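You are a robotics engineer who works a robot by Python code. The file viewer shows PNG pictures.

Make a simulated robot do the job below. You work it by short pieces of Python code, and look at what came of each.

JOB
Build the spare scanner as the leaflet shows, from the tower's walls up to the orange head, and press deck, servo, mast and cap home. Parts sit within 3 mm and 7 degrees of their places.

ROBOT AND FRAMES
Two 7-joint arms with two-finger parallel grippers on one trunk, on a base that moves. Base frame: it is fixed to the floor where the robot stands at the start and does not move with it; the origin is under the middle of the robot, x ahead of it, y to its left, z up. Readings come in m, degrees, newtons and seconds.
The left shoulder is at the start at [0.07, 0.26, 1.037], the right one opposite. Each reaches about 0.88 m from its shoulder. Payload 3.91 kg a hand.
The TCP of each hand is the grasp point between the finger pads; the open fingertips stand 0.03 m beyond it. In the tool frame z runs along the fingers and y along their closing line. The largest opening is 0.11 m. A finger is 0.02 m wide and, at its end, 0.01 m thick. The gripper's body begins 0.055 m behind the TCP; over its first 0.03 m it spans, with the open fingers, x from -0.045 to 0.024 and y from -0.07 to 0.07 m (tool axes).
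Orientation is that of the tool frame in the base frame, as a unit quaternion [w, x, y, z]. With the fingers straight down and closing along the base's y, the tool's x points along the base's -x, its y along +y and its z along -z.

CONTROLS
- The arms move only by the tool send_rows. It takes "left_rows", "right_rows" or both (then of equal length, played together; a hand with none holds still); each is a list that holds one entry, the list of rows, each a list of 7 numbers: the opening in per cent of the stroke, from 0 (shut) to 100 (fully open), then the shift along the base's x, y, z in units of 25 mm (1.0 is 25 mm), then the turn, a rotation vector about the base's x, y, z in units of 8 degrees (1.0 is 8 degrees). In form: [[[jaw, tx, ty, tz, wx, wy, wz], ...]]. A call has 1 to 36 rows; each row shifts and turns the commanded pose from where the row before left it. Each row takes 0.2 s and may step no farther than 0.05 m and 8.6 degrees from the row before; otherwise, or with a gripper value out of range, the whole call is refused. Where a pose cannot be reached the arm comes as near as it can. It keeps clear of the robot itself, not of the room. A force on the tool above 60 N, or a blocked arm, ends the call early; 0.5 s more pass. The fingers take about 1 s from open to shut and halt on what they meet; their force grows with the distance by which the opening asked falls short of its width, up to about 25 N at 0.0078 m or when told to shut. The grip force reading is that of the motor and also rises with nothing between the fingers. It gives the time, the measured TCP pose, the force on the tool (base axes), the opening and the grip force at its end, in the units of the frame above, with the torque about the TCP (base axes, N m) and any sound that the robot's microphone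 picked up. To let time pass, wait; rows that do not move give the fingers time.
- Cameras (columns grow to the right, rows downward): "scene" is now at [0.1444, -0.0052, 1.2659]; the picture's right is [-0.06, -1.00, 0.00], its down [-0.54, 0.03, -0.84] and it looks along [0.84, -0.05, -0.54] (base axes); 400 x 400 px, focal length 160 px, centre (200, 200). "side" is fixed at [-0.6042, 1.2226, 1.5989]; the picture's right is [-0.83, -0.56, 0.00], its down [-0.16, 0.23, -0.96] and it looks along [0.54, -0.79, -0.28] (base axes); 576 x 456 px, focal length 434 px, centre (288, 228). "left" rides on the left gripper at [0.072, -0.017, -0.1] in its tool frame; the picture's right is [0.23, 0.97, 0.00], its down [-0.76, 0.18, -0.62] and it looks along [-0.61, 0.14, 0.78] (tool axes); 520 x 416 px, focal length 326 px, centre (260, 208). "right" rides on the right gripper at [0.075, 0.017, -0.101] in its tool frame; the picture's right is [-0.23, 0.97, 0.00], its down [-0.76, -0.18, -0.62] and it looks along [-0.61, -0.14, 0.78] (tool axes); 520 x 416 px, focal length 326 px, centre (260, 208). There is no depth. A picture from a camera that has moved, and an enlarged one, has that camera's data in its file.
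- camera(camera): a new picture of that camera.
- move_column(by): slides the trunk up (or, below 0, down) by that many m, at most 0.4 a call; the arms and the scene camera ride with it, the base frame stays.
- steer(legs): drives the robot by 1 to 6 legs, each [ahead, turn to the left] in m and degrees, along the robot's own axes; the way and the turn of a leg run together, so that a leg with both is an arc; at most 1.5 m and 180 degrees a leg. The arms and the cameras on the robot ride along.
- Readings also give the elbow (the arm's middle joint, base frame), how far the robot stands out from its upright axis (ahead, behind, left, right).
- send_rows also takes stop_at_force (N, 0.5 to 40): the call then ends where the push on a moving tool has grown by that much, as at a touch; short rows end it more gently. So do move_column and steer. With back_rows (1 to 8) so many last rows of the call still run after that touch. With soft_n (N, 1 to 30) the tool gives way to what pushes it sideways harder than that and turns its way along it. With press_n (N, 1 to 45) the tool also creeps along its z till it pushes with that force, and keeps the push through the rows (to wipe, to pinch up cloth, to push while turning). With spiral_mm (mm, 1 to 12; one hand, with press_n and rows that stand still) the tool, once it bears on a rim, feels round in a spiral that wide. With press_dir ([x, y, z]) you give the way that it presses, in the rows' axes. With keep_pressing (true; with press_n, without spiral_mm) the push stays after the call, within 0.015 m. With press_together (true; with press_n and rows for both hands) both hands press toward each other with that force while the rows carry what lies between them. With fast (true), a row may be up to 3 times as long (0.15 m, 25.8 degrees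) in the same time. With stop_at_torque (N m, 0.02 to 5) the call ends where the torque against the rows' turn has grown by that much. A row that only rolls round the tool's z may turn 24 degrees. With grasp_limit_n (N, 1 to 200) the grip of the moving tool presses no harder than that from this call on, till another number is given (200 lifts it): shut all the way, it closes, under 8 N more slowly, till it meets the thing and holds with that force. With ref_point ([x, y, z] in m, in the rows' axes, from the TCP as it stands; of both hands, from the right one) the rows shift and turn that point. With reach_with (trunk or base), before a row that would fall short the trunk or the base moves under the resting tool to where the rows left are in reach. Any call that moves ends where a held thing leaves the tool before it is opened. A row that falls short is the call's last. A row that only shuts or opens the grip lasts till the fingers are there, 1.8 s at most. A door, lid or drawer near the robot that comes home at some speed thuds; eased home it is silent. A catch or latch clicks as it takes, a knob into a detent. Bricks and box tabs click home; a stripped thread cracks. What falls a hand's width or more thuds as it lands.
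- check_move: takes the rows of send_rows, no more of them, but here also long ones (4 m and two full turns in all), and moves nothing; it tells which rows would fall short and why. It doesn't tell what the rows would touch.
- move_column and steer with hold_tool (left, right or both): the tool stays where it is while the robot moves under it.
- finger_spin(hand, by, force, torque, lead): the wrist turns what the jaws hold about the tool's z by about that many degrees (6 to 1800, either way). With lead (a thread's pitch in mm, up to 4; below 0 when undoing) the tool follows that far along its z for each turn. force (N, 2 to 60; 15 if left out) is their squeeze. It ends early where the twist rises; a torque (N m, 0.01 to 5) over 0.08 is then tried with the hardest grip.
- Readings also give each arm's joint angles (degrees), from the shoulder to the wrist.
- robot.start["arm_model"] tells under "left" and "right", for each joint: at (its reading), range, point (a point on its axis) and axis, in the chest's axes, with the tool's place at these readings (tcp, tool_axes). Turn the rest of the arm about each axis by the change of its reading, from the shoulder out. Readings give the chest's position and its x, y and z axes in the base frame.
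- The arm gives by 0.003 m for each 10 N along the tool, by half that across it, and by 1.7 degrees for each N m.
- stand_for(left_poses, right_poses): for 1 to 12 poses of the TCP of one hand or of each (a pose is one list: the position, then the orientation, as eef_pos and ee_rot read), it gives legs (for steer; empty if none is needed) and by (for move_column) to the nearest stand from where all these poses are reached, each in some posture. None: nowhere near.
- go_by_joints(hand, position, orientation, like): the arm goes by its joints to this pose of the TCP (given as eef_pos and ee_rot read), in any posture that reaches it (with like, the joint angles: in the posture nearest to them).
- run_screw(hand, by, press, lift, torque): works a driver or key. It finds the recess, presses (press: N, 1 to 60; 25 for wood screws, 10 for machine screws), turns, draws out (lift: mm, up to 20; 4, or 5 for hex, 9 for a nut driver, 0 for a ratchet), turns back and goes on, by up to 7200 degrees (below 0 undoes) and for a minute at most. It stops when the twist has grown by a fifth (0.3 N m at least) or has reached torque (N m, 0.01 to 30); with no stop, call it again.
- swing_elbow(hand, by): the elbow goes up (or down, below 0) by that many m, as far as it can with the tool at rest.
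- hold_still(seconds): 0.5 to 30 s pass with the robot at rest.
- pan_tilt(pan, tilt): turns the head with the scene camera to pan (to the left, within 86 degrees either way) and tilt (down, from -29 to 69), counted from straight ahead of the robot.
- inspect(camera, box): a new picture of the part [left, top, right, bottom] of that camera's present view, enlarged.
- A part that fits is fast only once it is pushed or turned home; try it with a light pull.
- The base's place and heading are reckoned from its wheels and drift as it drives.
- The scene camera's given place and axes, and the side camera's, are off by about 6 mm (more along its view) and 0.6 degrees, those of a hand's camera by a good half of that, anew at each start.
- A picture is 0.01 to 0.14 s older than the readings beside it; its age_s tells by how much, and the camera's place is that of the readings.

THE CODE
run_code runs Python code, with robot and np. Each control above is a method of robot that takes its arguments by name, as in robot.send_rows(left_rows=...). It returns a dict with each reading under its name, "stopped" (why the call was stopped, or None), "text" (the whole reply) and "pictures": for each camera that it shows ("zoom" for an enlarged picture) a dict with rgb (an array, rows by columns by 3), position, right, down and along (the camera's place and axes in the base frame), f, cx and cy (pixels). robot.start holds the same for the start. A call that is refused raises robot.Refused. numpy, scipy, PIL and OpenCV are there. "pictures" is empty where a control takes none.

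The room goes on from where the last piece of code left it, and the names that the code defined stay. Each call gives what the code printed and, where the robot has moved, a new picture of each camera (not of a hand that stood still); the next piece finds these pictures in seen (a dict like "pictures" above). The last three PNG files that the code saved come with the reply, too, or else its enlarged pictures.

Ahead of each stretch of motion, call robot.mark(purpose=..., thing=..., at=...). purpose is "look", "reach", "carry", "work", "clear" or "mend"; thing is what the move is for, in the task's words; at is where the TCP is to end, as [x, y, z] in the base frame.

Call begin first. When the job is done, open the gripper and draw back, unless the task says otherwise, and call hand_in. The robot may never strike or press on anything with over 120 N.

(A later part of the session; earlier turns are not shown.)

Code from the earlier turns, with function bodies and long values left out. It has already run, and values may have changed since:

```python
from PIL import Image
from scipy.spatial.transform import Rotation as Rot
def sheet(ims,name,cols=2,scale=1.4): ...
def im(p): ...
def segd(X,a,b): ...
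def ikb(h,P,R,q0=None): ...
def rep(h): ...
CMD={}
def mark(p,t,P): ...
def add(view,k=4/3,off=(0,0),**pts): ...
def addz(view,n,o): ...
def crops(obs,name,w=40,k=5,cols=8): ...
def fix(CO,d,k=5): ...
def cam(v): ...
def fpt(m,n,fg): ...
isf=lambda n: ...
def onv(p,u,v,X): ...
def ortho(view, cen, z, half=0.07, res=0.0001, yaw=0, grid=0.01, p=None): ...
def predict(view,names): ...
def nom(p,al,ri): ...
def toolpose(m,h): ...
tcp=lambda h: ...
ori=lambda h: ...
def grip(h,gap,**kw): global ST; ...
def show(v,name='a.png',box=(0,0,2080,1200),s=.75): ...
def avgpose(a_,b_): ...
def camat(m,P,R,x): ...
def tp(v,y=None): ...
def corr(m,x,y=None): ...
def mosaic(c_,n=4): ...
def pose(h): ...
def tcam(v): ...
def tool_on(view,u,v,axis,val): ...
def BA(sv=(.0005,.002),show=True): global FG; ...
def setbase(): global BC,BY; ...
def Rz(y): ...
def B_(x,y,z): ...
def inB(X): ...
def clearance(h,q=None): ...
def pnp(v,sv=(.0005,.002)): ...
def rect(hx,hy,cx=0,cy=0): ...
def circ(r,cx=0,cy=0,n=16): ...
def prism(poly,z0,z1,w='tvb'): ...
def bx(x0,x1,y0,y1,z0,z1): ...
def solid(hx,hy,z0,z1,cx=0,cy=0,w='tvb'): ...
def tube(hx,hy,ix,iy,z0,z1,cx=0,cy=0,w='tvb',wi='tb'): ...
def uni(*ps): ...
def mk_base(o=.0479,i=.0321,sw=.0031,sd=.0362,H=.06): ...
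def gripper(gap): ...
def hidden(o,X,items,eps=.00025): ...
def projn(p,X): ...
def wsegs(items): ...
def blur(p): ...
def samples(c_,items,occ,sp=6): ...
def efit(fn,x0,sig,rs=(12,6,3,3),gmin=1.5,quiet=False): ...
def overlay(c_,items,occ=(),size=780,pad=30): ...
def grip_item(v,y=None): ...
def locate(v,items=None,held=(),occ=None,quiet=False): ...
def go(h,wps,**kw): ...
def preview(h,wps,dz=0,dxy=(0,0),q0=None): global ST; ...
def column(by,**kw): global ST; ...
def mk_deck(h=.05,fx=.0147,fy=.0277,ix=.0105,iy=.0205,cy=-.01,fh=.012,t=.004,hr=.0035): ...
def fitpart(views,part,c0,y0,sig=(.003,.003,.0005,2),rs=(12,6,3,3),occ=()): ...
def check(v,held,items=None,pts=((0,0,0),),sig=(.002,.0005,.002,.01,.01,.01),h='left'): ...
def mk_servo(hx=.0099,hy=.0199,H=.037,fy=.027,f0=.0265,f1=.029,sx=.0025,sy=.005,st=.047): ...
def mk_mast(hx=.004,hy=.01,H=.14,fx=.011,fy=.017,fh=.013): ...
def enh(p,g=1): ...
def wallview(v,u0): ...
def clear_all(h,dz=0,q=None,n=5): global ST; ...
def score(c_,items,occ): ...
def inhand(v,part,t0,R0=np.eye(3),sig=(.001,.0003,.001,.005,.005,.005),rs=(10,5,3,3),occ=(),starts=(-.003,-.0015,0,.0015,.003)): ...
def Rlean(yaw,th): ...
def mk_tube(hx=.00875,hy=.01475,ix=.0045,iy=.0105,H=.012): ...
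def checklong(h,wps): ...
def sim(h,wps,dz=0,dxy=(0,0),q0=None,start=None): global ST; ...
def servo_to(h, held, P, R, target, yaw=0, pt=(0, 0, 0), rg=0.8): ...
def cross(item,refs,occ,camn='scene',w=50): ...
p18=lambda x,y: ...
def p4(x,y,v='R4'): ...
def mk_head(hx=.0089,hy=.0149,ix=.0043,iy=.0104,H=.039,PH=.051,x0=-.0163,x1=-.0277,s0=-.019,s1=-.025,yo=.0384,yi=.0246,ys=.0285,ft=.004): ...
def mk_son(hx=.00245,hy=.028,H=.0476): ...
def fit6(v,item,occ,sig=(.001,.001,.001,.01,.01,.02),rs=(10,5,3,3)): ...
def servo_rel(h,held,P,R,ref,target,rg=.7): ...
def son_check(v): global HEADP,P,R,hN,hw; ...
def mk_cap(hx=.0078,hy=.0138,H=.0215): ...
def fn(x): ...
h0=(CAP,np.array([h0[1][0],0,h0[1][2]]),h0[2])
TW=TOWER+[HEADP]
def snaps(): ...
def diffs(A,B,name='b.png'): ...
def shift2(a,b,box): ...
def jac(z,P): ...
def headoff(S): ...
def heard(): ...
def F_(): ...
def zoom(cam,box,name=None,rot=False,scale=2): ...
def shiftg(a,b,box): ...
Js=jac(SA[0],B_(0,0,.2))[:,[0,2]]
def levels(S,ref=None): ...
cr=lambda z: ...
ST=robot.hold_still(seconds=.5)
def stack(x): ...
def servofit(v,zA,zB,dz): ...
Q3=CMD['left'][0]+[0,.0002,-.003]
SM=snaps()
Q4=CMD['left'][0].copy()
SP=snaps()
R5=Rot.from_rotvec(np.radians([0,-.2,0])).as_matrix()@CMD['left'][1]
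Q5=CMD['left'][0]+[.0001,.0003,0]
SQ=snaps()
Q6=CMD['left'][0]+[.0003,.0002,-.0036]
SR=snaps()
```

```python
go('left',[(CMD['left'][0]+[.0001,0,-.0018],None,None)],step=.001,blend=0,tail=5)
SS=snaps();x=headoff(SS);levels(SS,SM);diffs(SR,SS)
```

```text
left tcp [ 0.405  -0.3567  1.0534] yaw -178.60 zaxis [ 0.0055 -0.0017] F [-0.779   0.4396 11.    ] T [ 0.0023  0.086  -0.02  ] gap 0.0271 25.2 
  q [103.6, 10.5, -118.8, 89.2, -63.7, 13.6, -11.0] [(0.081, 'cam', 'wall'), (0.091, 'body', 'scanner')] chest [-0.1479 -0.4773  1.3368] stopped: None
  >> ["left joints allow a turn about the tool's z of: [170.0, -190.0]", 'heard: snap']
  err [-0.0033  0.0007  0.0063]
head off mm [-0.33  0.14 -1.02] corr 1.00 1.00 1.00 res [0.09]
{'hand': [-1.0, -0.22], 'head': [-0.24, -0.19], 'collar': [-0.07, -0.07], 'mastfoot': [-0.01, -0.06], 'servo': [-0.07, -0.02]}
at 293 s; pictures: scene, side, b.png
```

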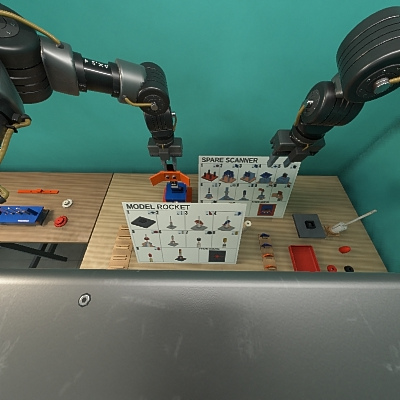

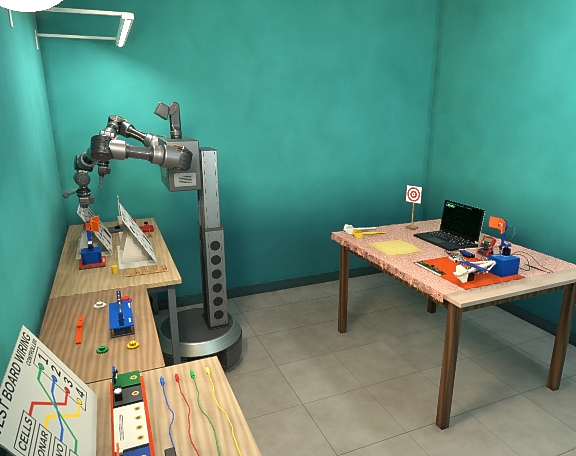

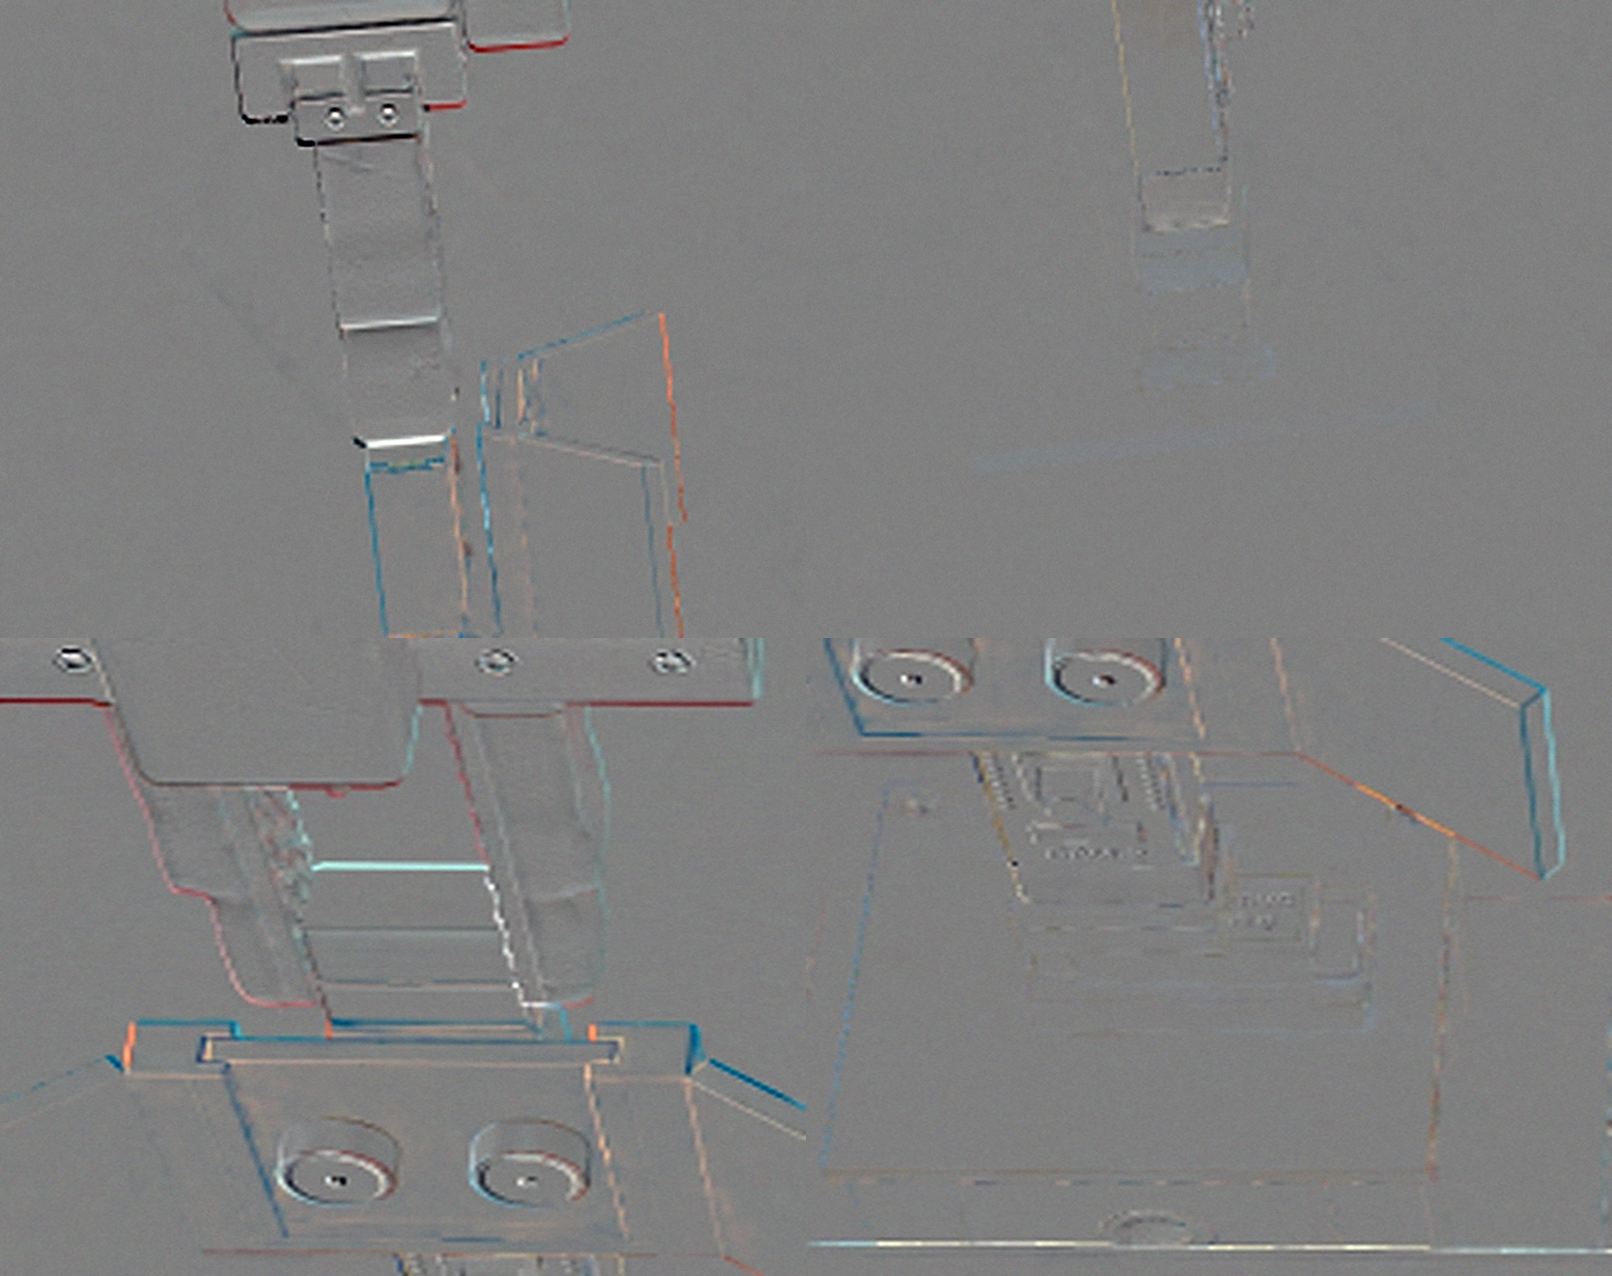

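```python
go('left',[(CMD['left'][0]+[-.0001,-.0001,.004],None,None)],step=.001,blend=0,tail=4)
for k in range(3):
    f=F_()
    if heard() or f[2]<-2.2 or np.linalg.norm(f[:2])>2.5: break
    go('left',[(CMD['left'][0]+np.r_[np.clip(f[:2]*.0001,-.0002,.0002),min((f[2]+3.2)/3.2e3,.0015)],None,None)],step=.0008,blend=0,tail=4)
SU=snaps();x=headoff(SU);levels(SU,SS);diffs(SS,SU)
```

```text
left tcp [ 0.4051 -0.3569  1.0534] yaw -178.73 zaxis [0.0043 0.0001] F [0.0829 0.0559 3.4   ] T [-0.0613  0.0551  0.03  ] gap 0.0271 24.6 
  q [103.7, 10.4, -118.7, 89.4, -63.9, 13.6, -10.9] [(0.079, 'cam', 'wall'), (0.089, 'body', 'scanner')] chest [-0.1452 -0.4775  1.3351] stopped: None
  >> ["left joints allow a turn about the tool's z of: [170.0, -190.0]"]
  err [-0.0031  0.0006  0.0023]
left tcp [ 0.4057 -0.3575  1.0534] yaw -178.71 zaxis [0.0042 0.0002] F [0.081  0.4165 0.3   ] T [0.0164 0.0472 0.01  ] gap 0.0271 24.9 
  q [103.7, 10.4, -118.7, 89.4, -63.9, 13.6, -10.8] [(0.079, 'cam', 'wall'), (0.088, 'body', 'scanner')] chest [-0.1449 -0.4774  1.3351] stopped: None
  >> ["left joints allow a turn about the tool's z of: [170.0, -190.0]"]
  err [-0.0025 -0.      0.0008]
left tcp [ 0.4063 -0.3568  1.0533] yaw -178.68 zaxis [ 0.0005 -0.0002] F [-1.1665  0.2988 -3.1   ] T [-0.0561  0.119  -0.01  ] gap 0.0271 24.5 
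  q [103.7, 10.4, -118.7, 89.2, -63.9, 13.8, -11.0] [(0.078, 'cam', 'wall'), (0.088, 'body', 'scanner')] chest [-0.1447 -0.4775  1.335 ] stopped: None
  >> ["left joints allow a turn about the tool's z of: [170.0, -190.0]"]
  err [-0.0019  0.0006 -0.0004]
head off mm [ 0.09  0.27 -0.86] corr 0.99 1.00 1.00 res [0.3]
{'hand': [0.87, 0.07], 'head': [0.37, 0.24], 'collar': [0.11, 0.01], 'mastfoot': [0.05, 0.01], 'servo': [0.04, 0.0]}
at 298 s; pictures: scene, side, b.png
```

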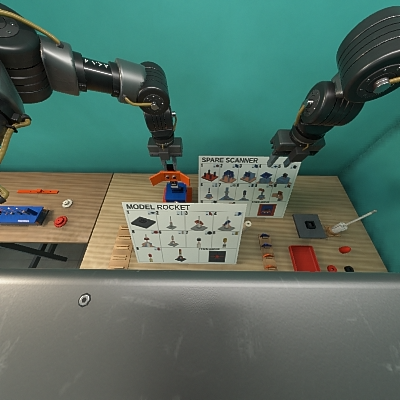

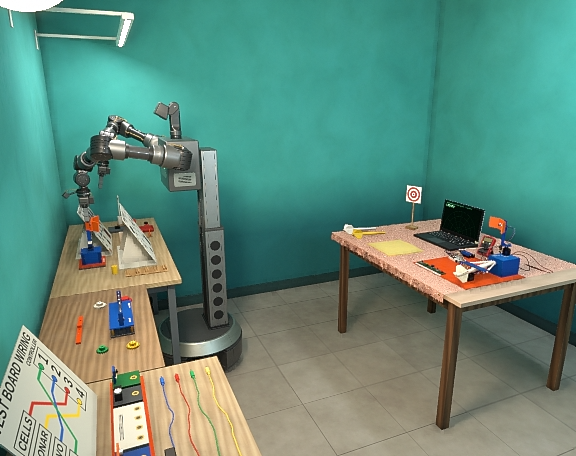

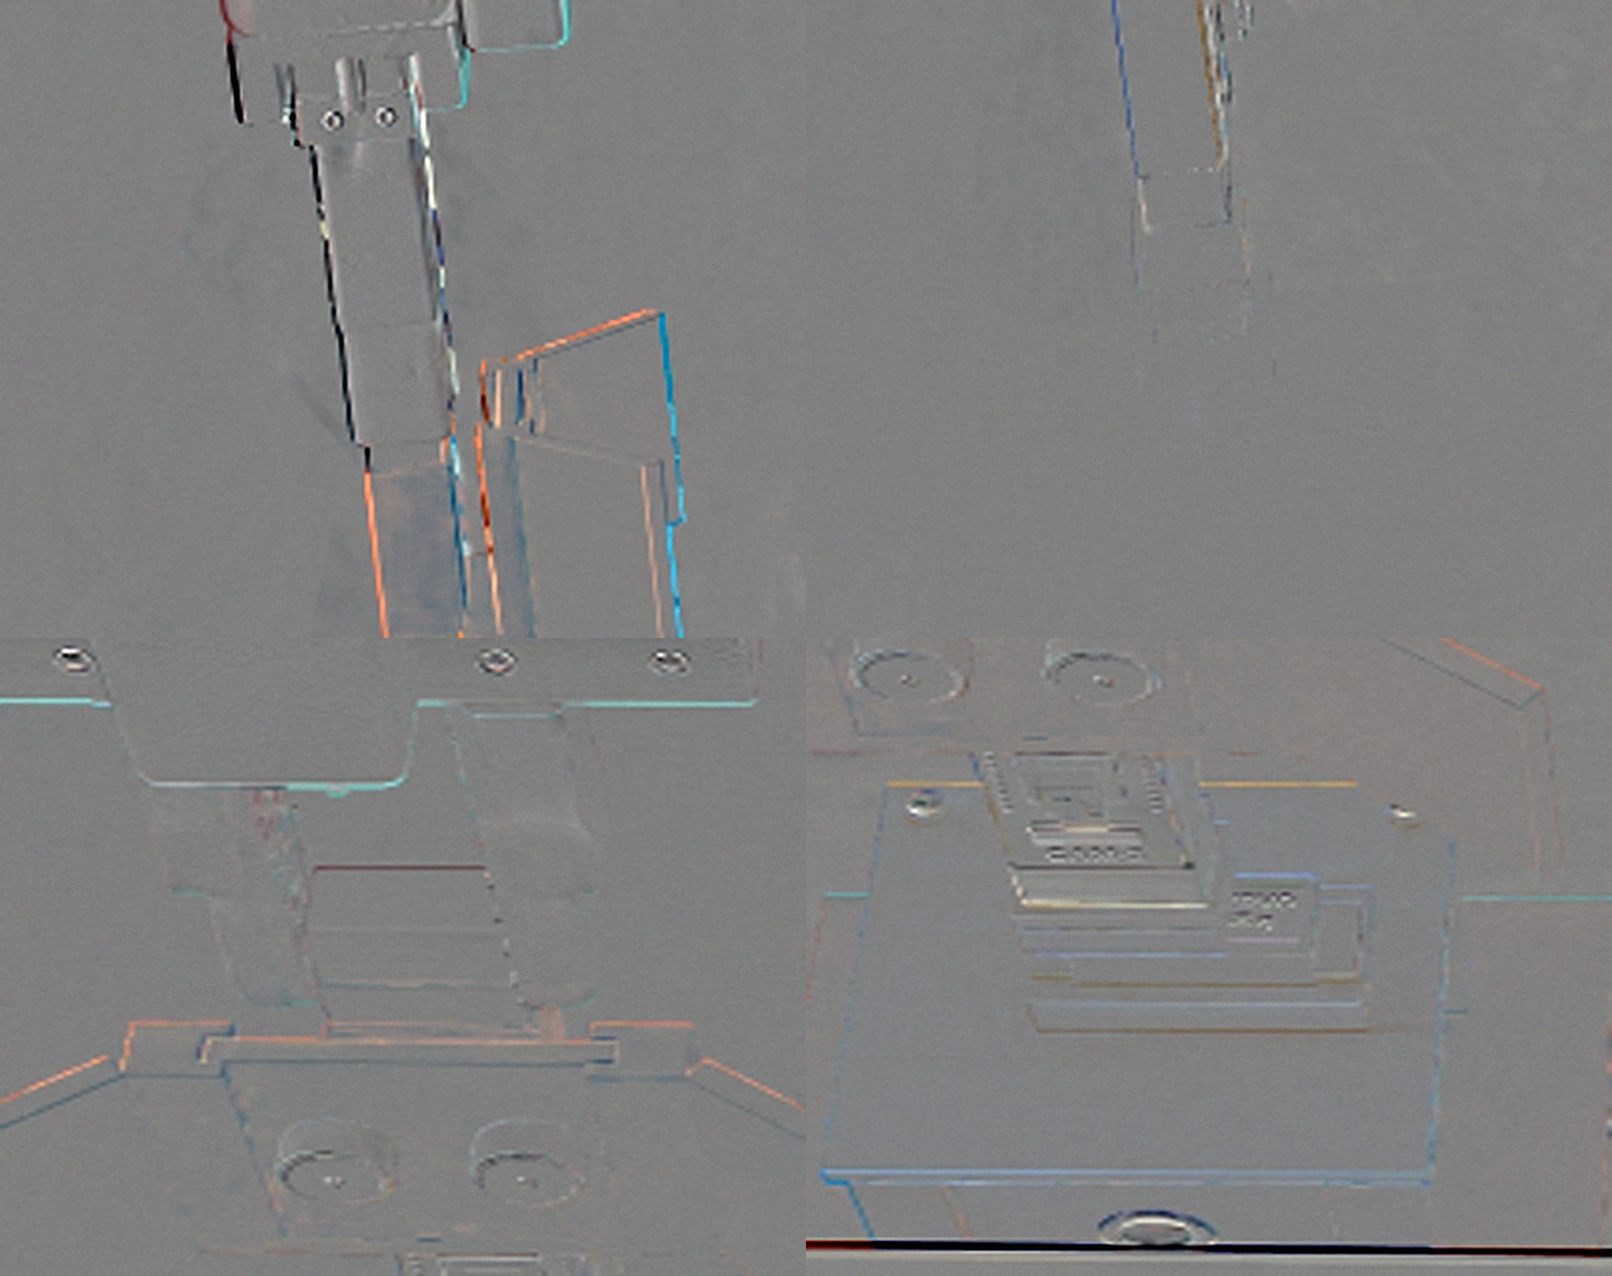

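```python
Q7=CMD['left'][0].copy();END=np.array([.33,-.24,1.16])
mark('clear','cap',END)
go('left',[(Q7+[-.0002,0,-.001],None,.045)],tail=3)
print(heard())
wq=[(Q7+[0,0,.055],None,None),(END,None,None)]
go('left',wq,blend=.015,check=True)
if not heard() and ST['left_finger_gap']>.04:
    go('left',wq,step=.03,blend=.015,tail=2)
SV=snaps();x=headoff(SV);levels(SV,SS)
z1=zoom('side',[62,208,134,272]);z2=zoom('scene',[148,152,204,208])
sheet([im(z1),im(z2),im(SV[0]),im(SV[2])],'a.png',cols=2,scale=1.5);diffs(SU,SV)
```

```text
left tcp [ 0.4066 -0.3569  1.0532] yaw -178.68 zaxis [ 0.0008 -0.0016] F [ 0.2217  0.0289 -0.4   ] T [ 0.0112 -0.0166 -0.02  ] gap 0.045 0.0 
  q [103.6, 10.4, -118.7, 89.1, -63.9, 13.8, -11.1] [(0.078, 'cam', 'wall'), (0.088, 'body', 'scanner')] chest [-0.1448 -0.4774  1.3351] stopped: None
  >> ["left joints allow a turn about the tool's z of: [170.0, -190.0]"]
  err [-0.0014  0.0005  0.0005]
[]
7 every row is in reach
left tcp [ 0.3268 -0.2399  1.162 ] yaw -178.73 zaxis [ 0.0053 -0.0022] F [ 0.3856  0.5013 -0.3   ] T [-0.0112  0.0166  0.01  ] gap 0.045 0.1 
  q [119.0, 32.2, -114.9, 116.9, -71.2, 17.5, -7.3] [(0.156, 'cam', 'wall'), (0.178, 'body', 'rocket')] chest [-0.1446 -0.4777  1.3347] stopped: None
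  >> ["left joints allow a turn about the tool's z of: [170.0, -180.0]"]
  err [-0.0032  0.0001  0.002 ]
head off mm [-0.11  0.29 -0.95] corr 0.99 1.00 1.00 res [0.43]
{'hand': [-6.39, -3.99], 'head': [0.18, 0.15], 'collar': [0.03, 0.03], 'mastfoot': [0.01, 0.02], 'servo': [0.01, 0.01]}
at 301 s; pictures: scene, left, side, a.png, b.png
```

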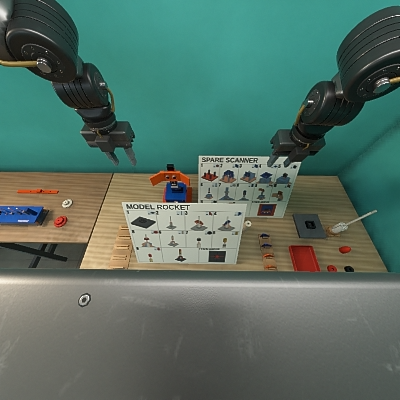

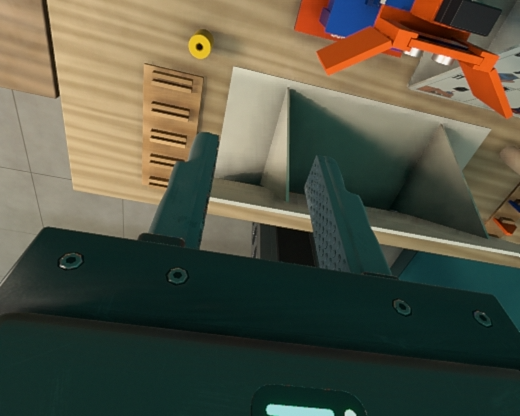

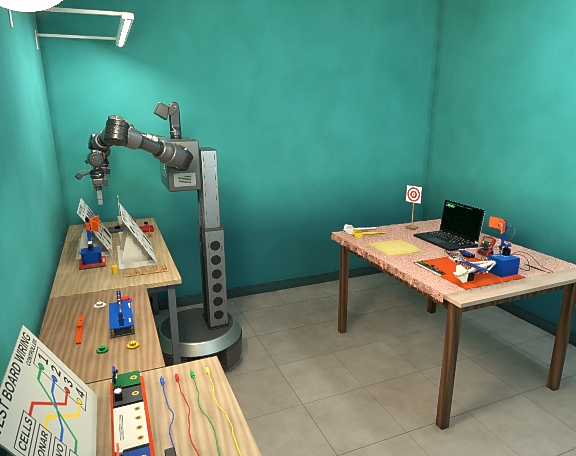

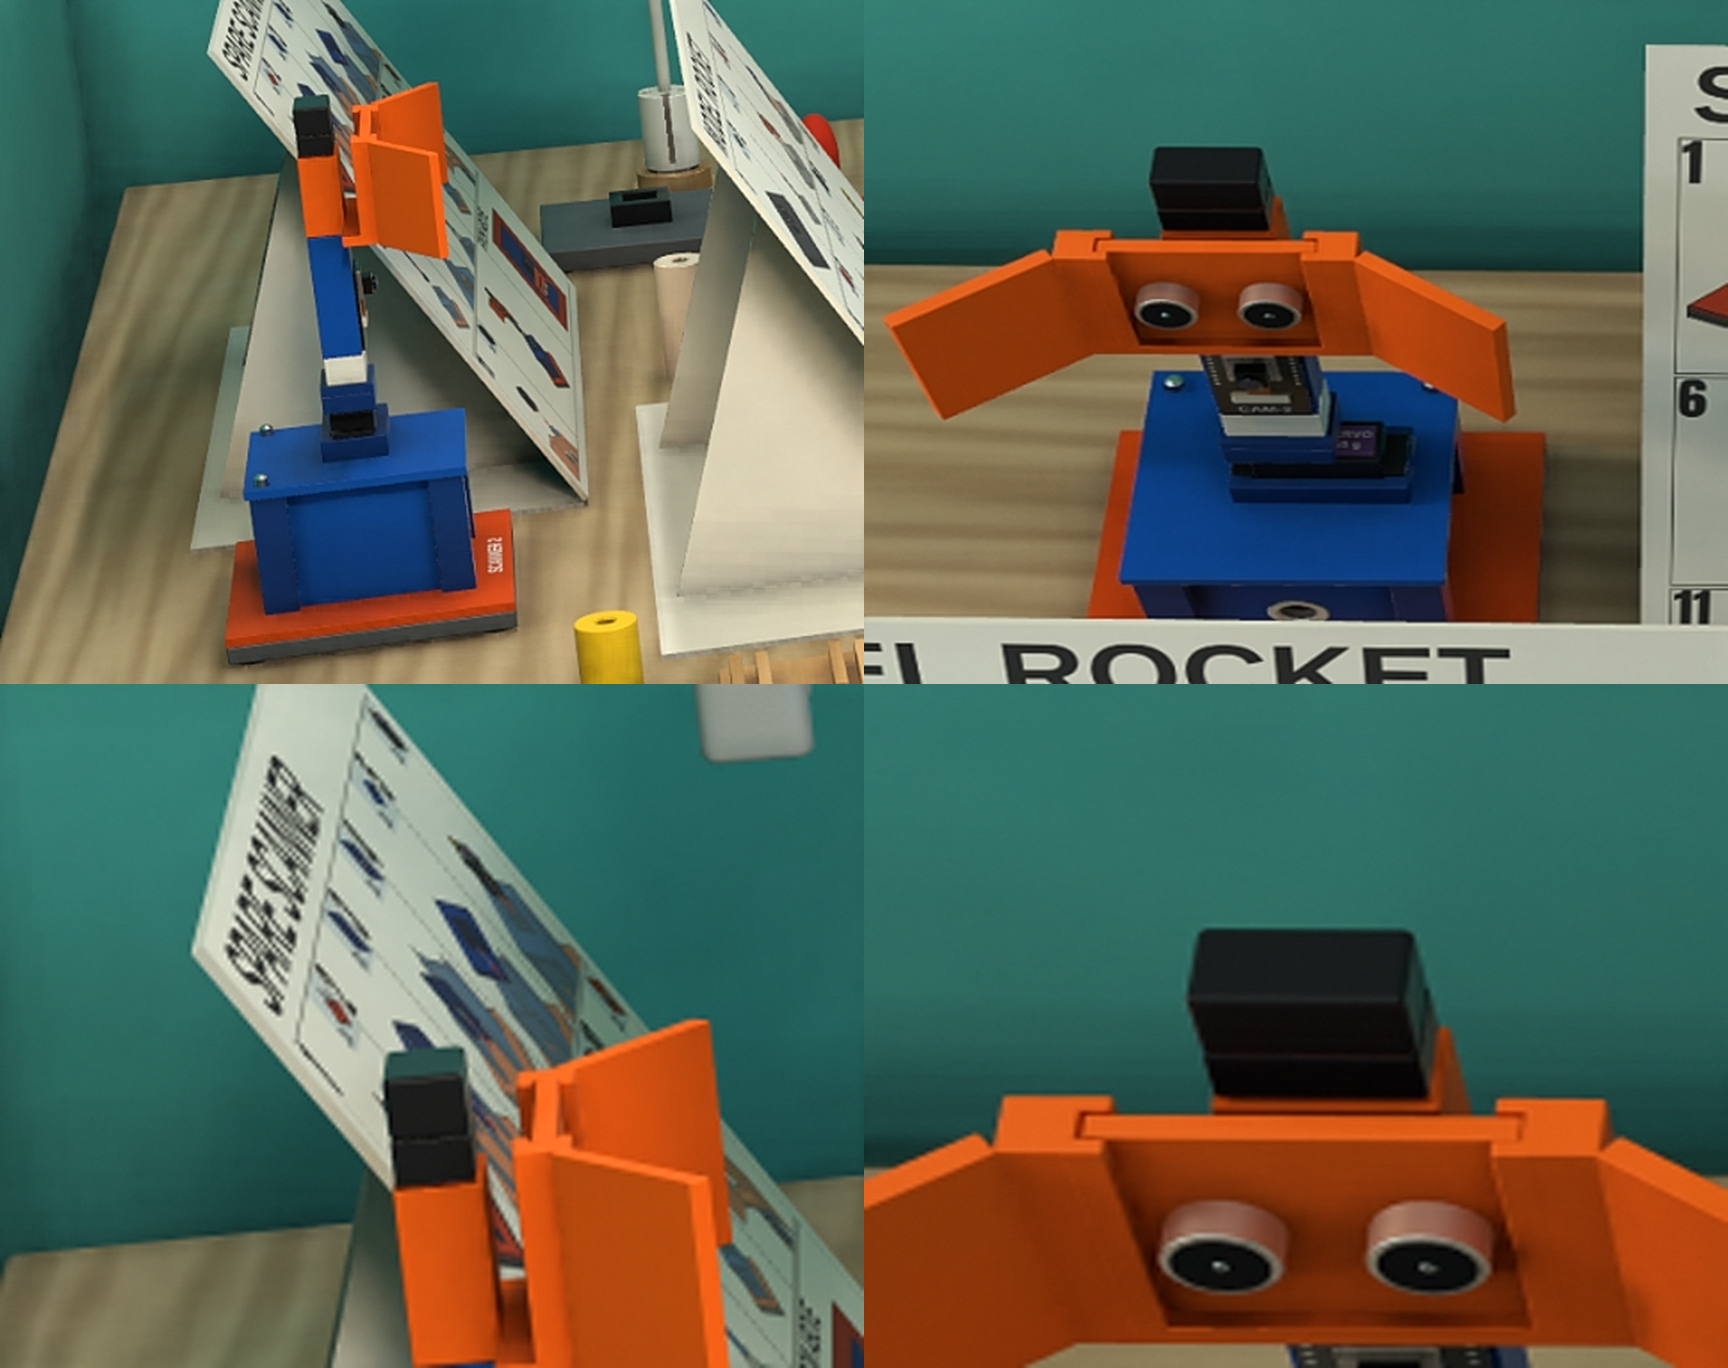

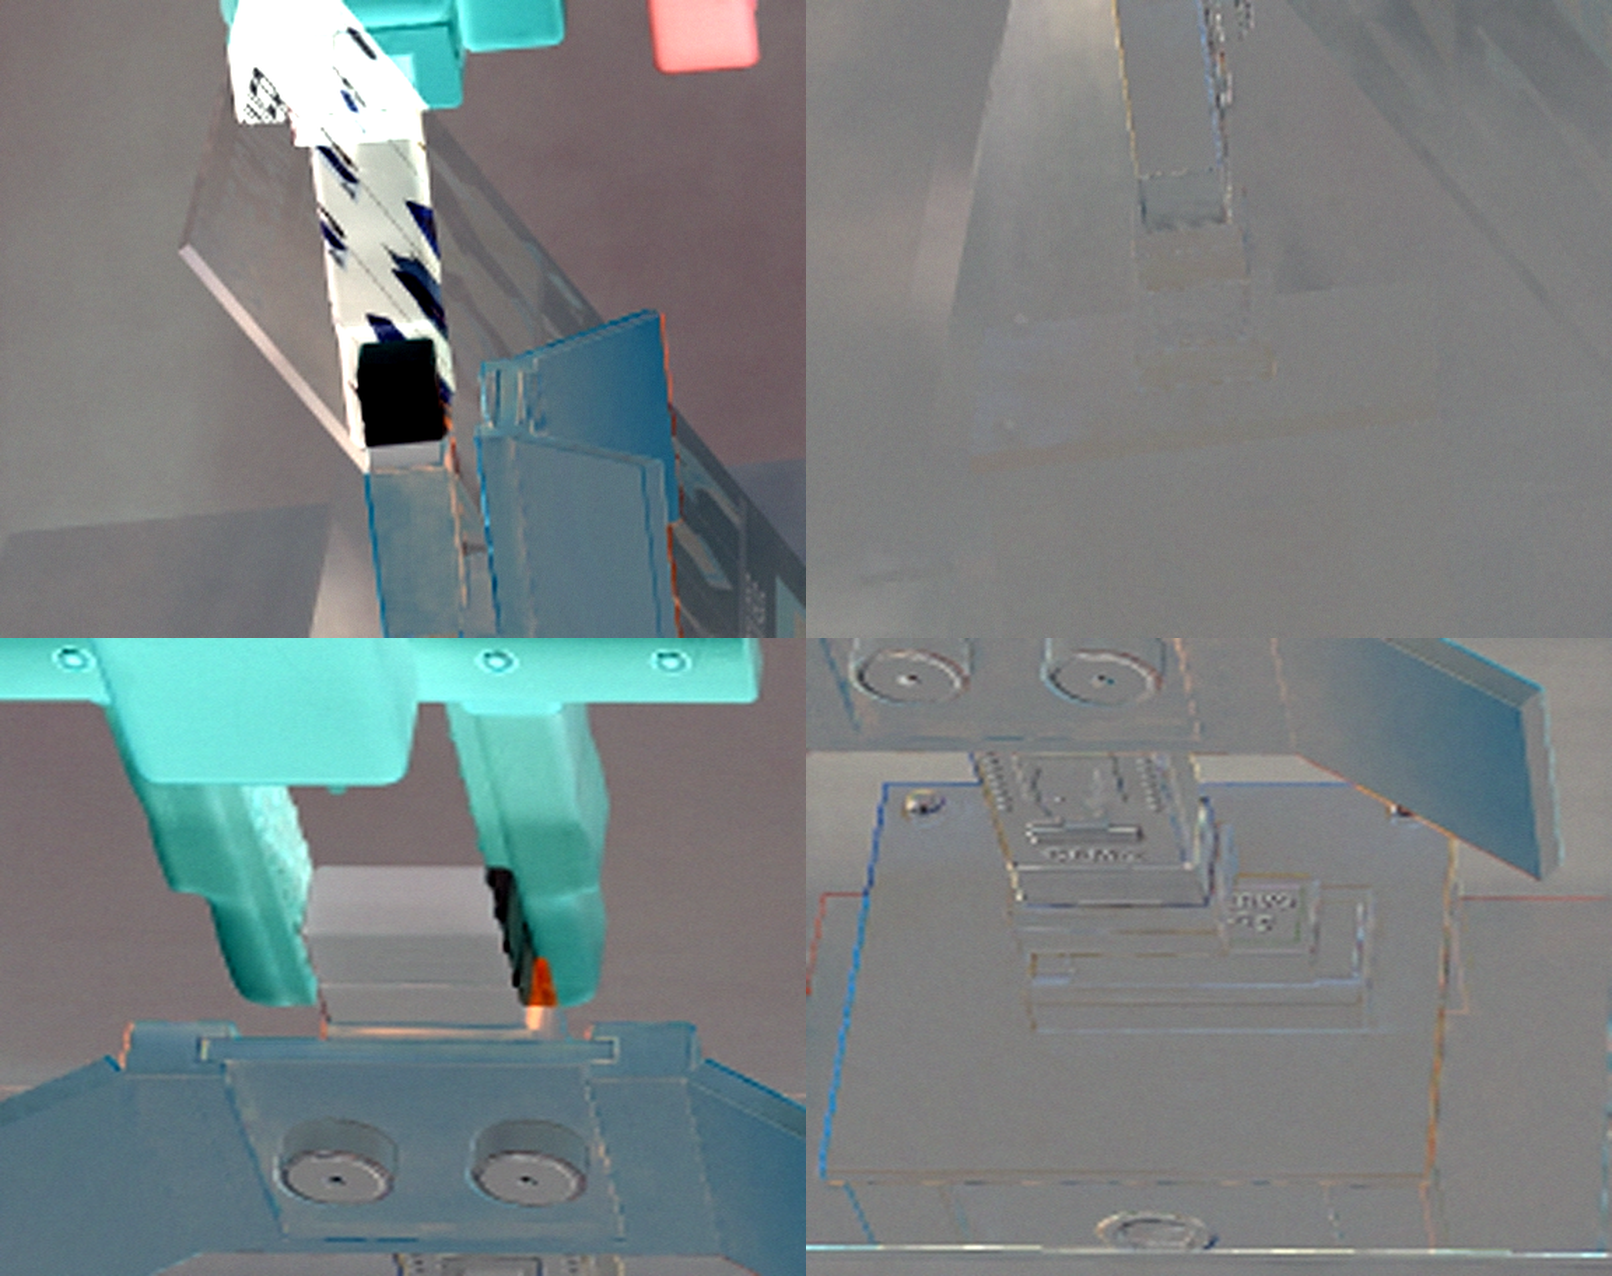

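```python
ST=robot.hold_still(seconds=2);print(heard())
SW=snaps();levels(SW,SV);print('cap',np.linalg.solve(Js,shiftg(SV[0],SW[0],(345,330,455,470))))
s0=robot.start['pictures']['side'];s1=robot.camera(camera='side')['pictures']['side']
c=lambda p:im(p).crop((40,190,200,316))
zl=zoom('scene',[195,145,305,255]);zr=zoom('scene',[230,170,390,330])
sheet([c(s0).resize((576,456),Image.LANCZOS),c(s1),im(zl),im(zr)],'a.png',cols=2,scale=1.6)
print(ST['left_finger_gap'],ST['right_finger_gap'])
```

```text
[]
{'hand': [-0.0, -0.0], 'head': [-0.0, -0.0], 'collar': [0.0, 0.0], 'mastfoot': [0.01, -0.01], 'servo': [-0.03, 0.0]}
cap [0.003  0.0062]
0.045 0.0421
at 303 s; pictures: scene, side, a.png
```

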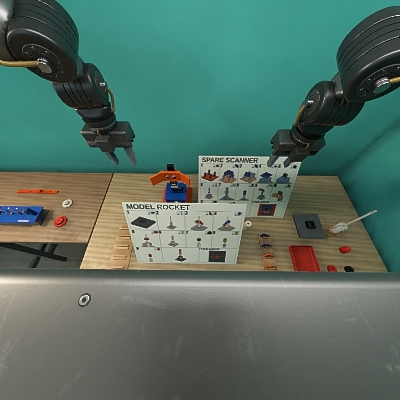

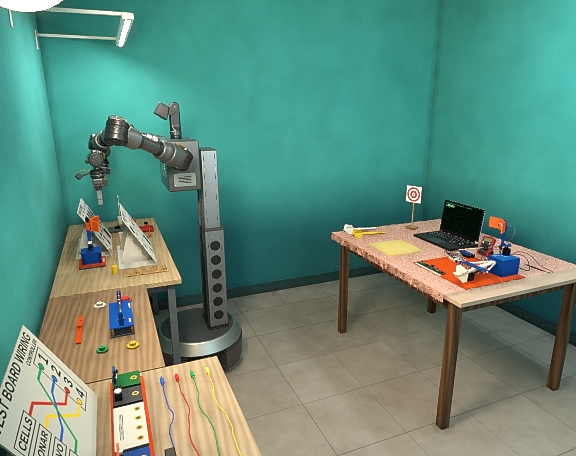

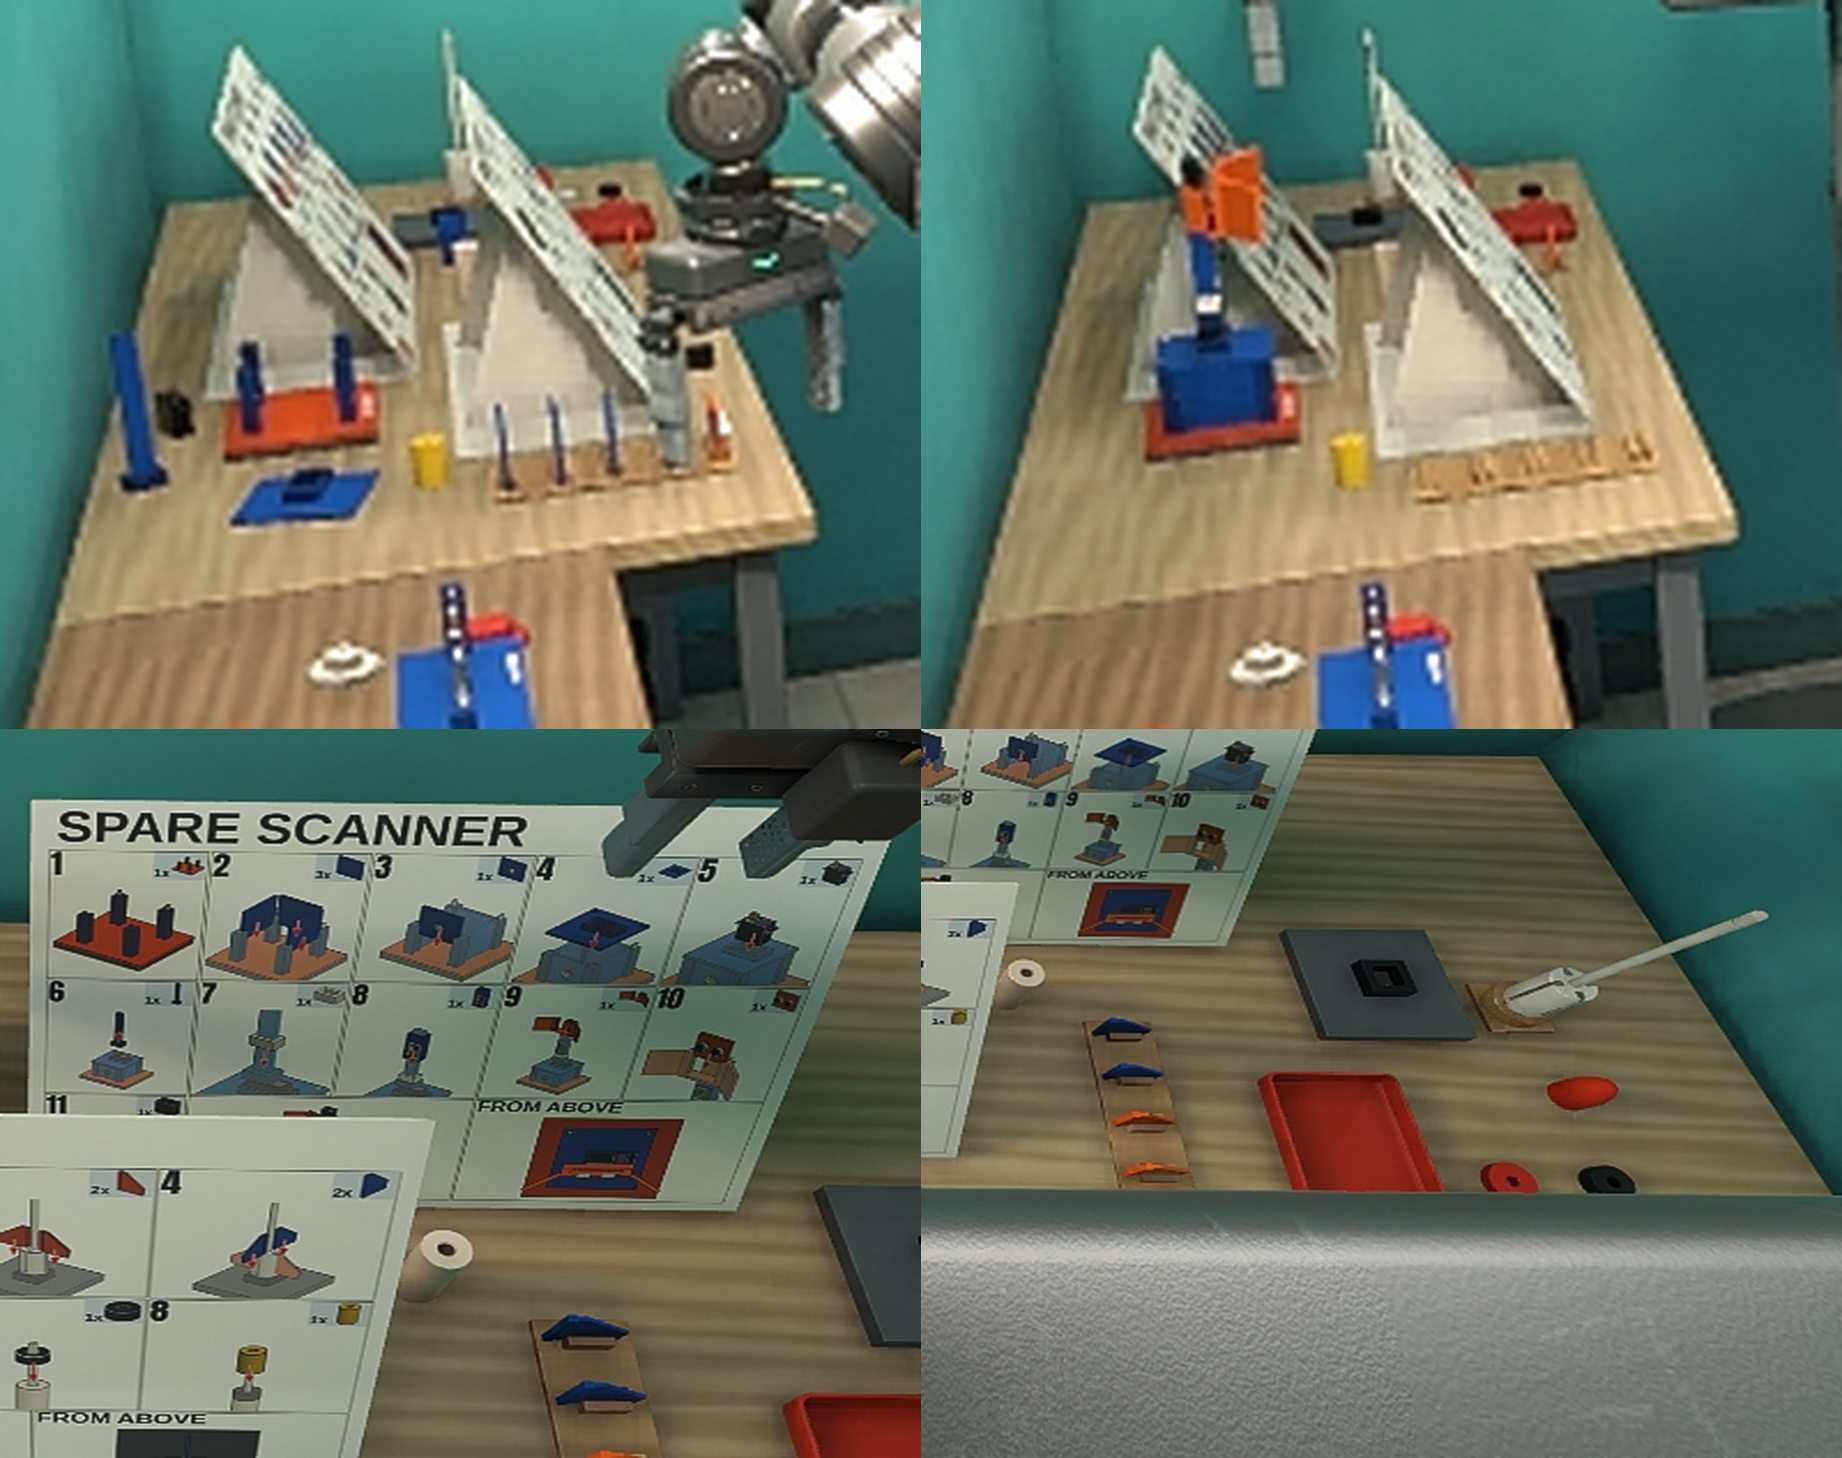

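Request:
hand_in()

```text
Handed in.
```

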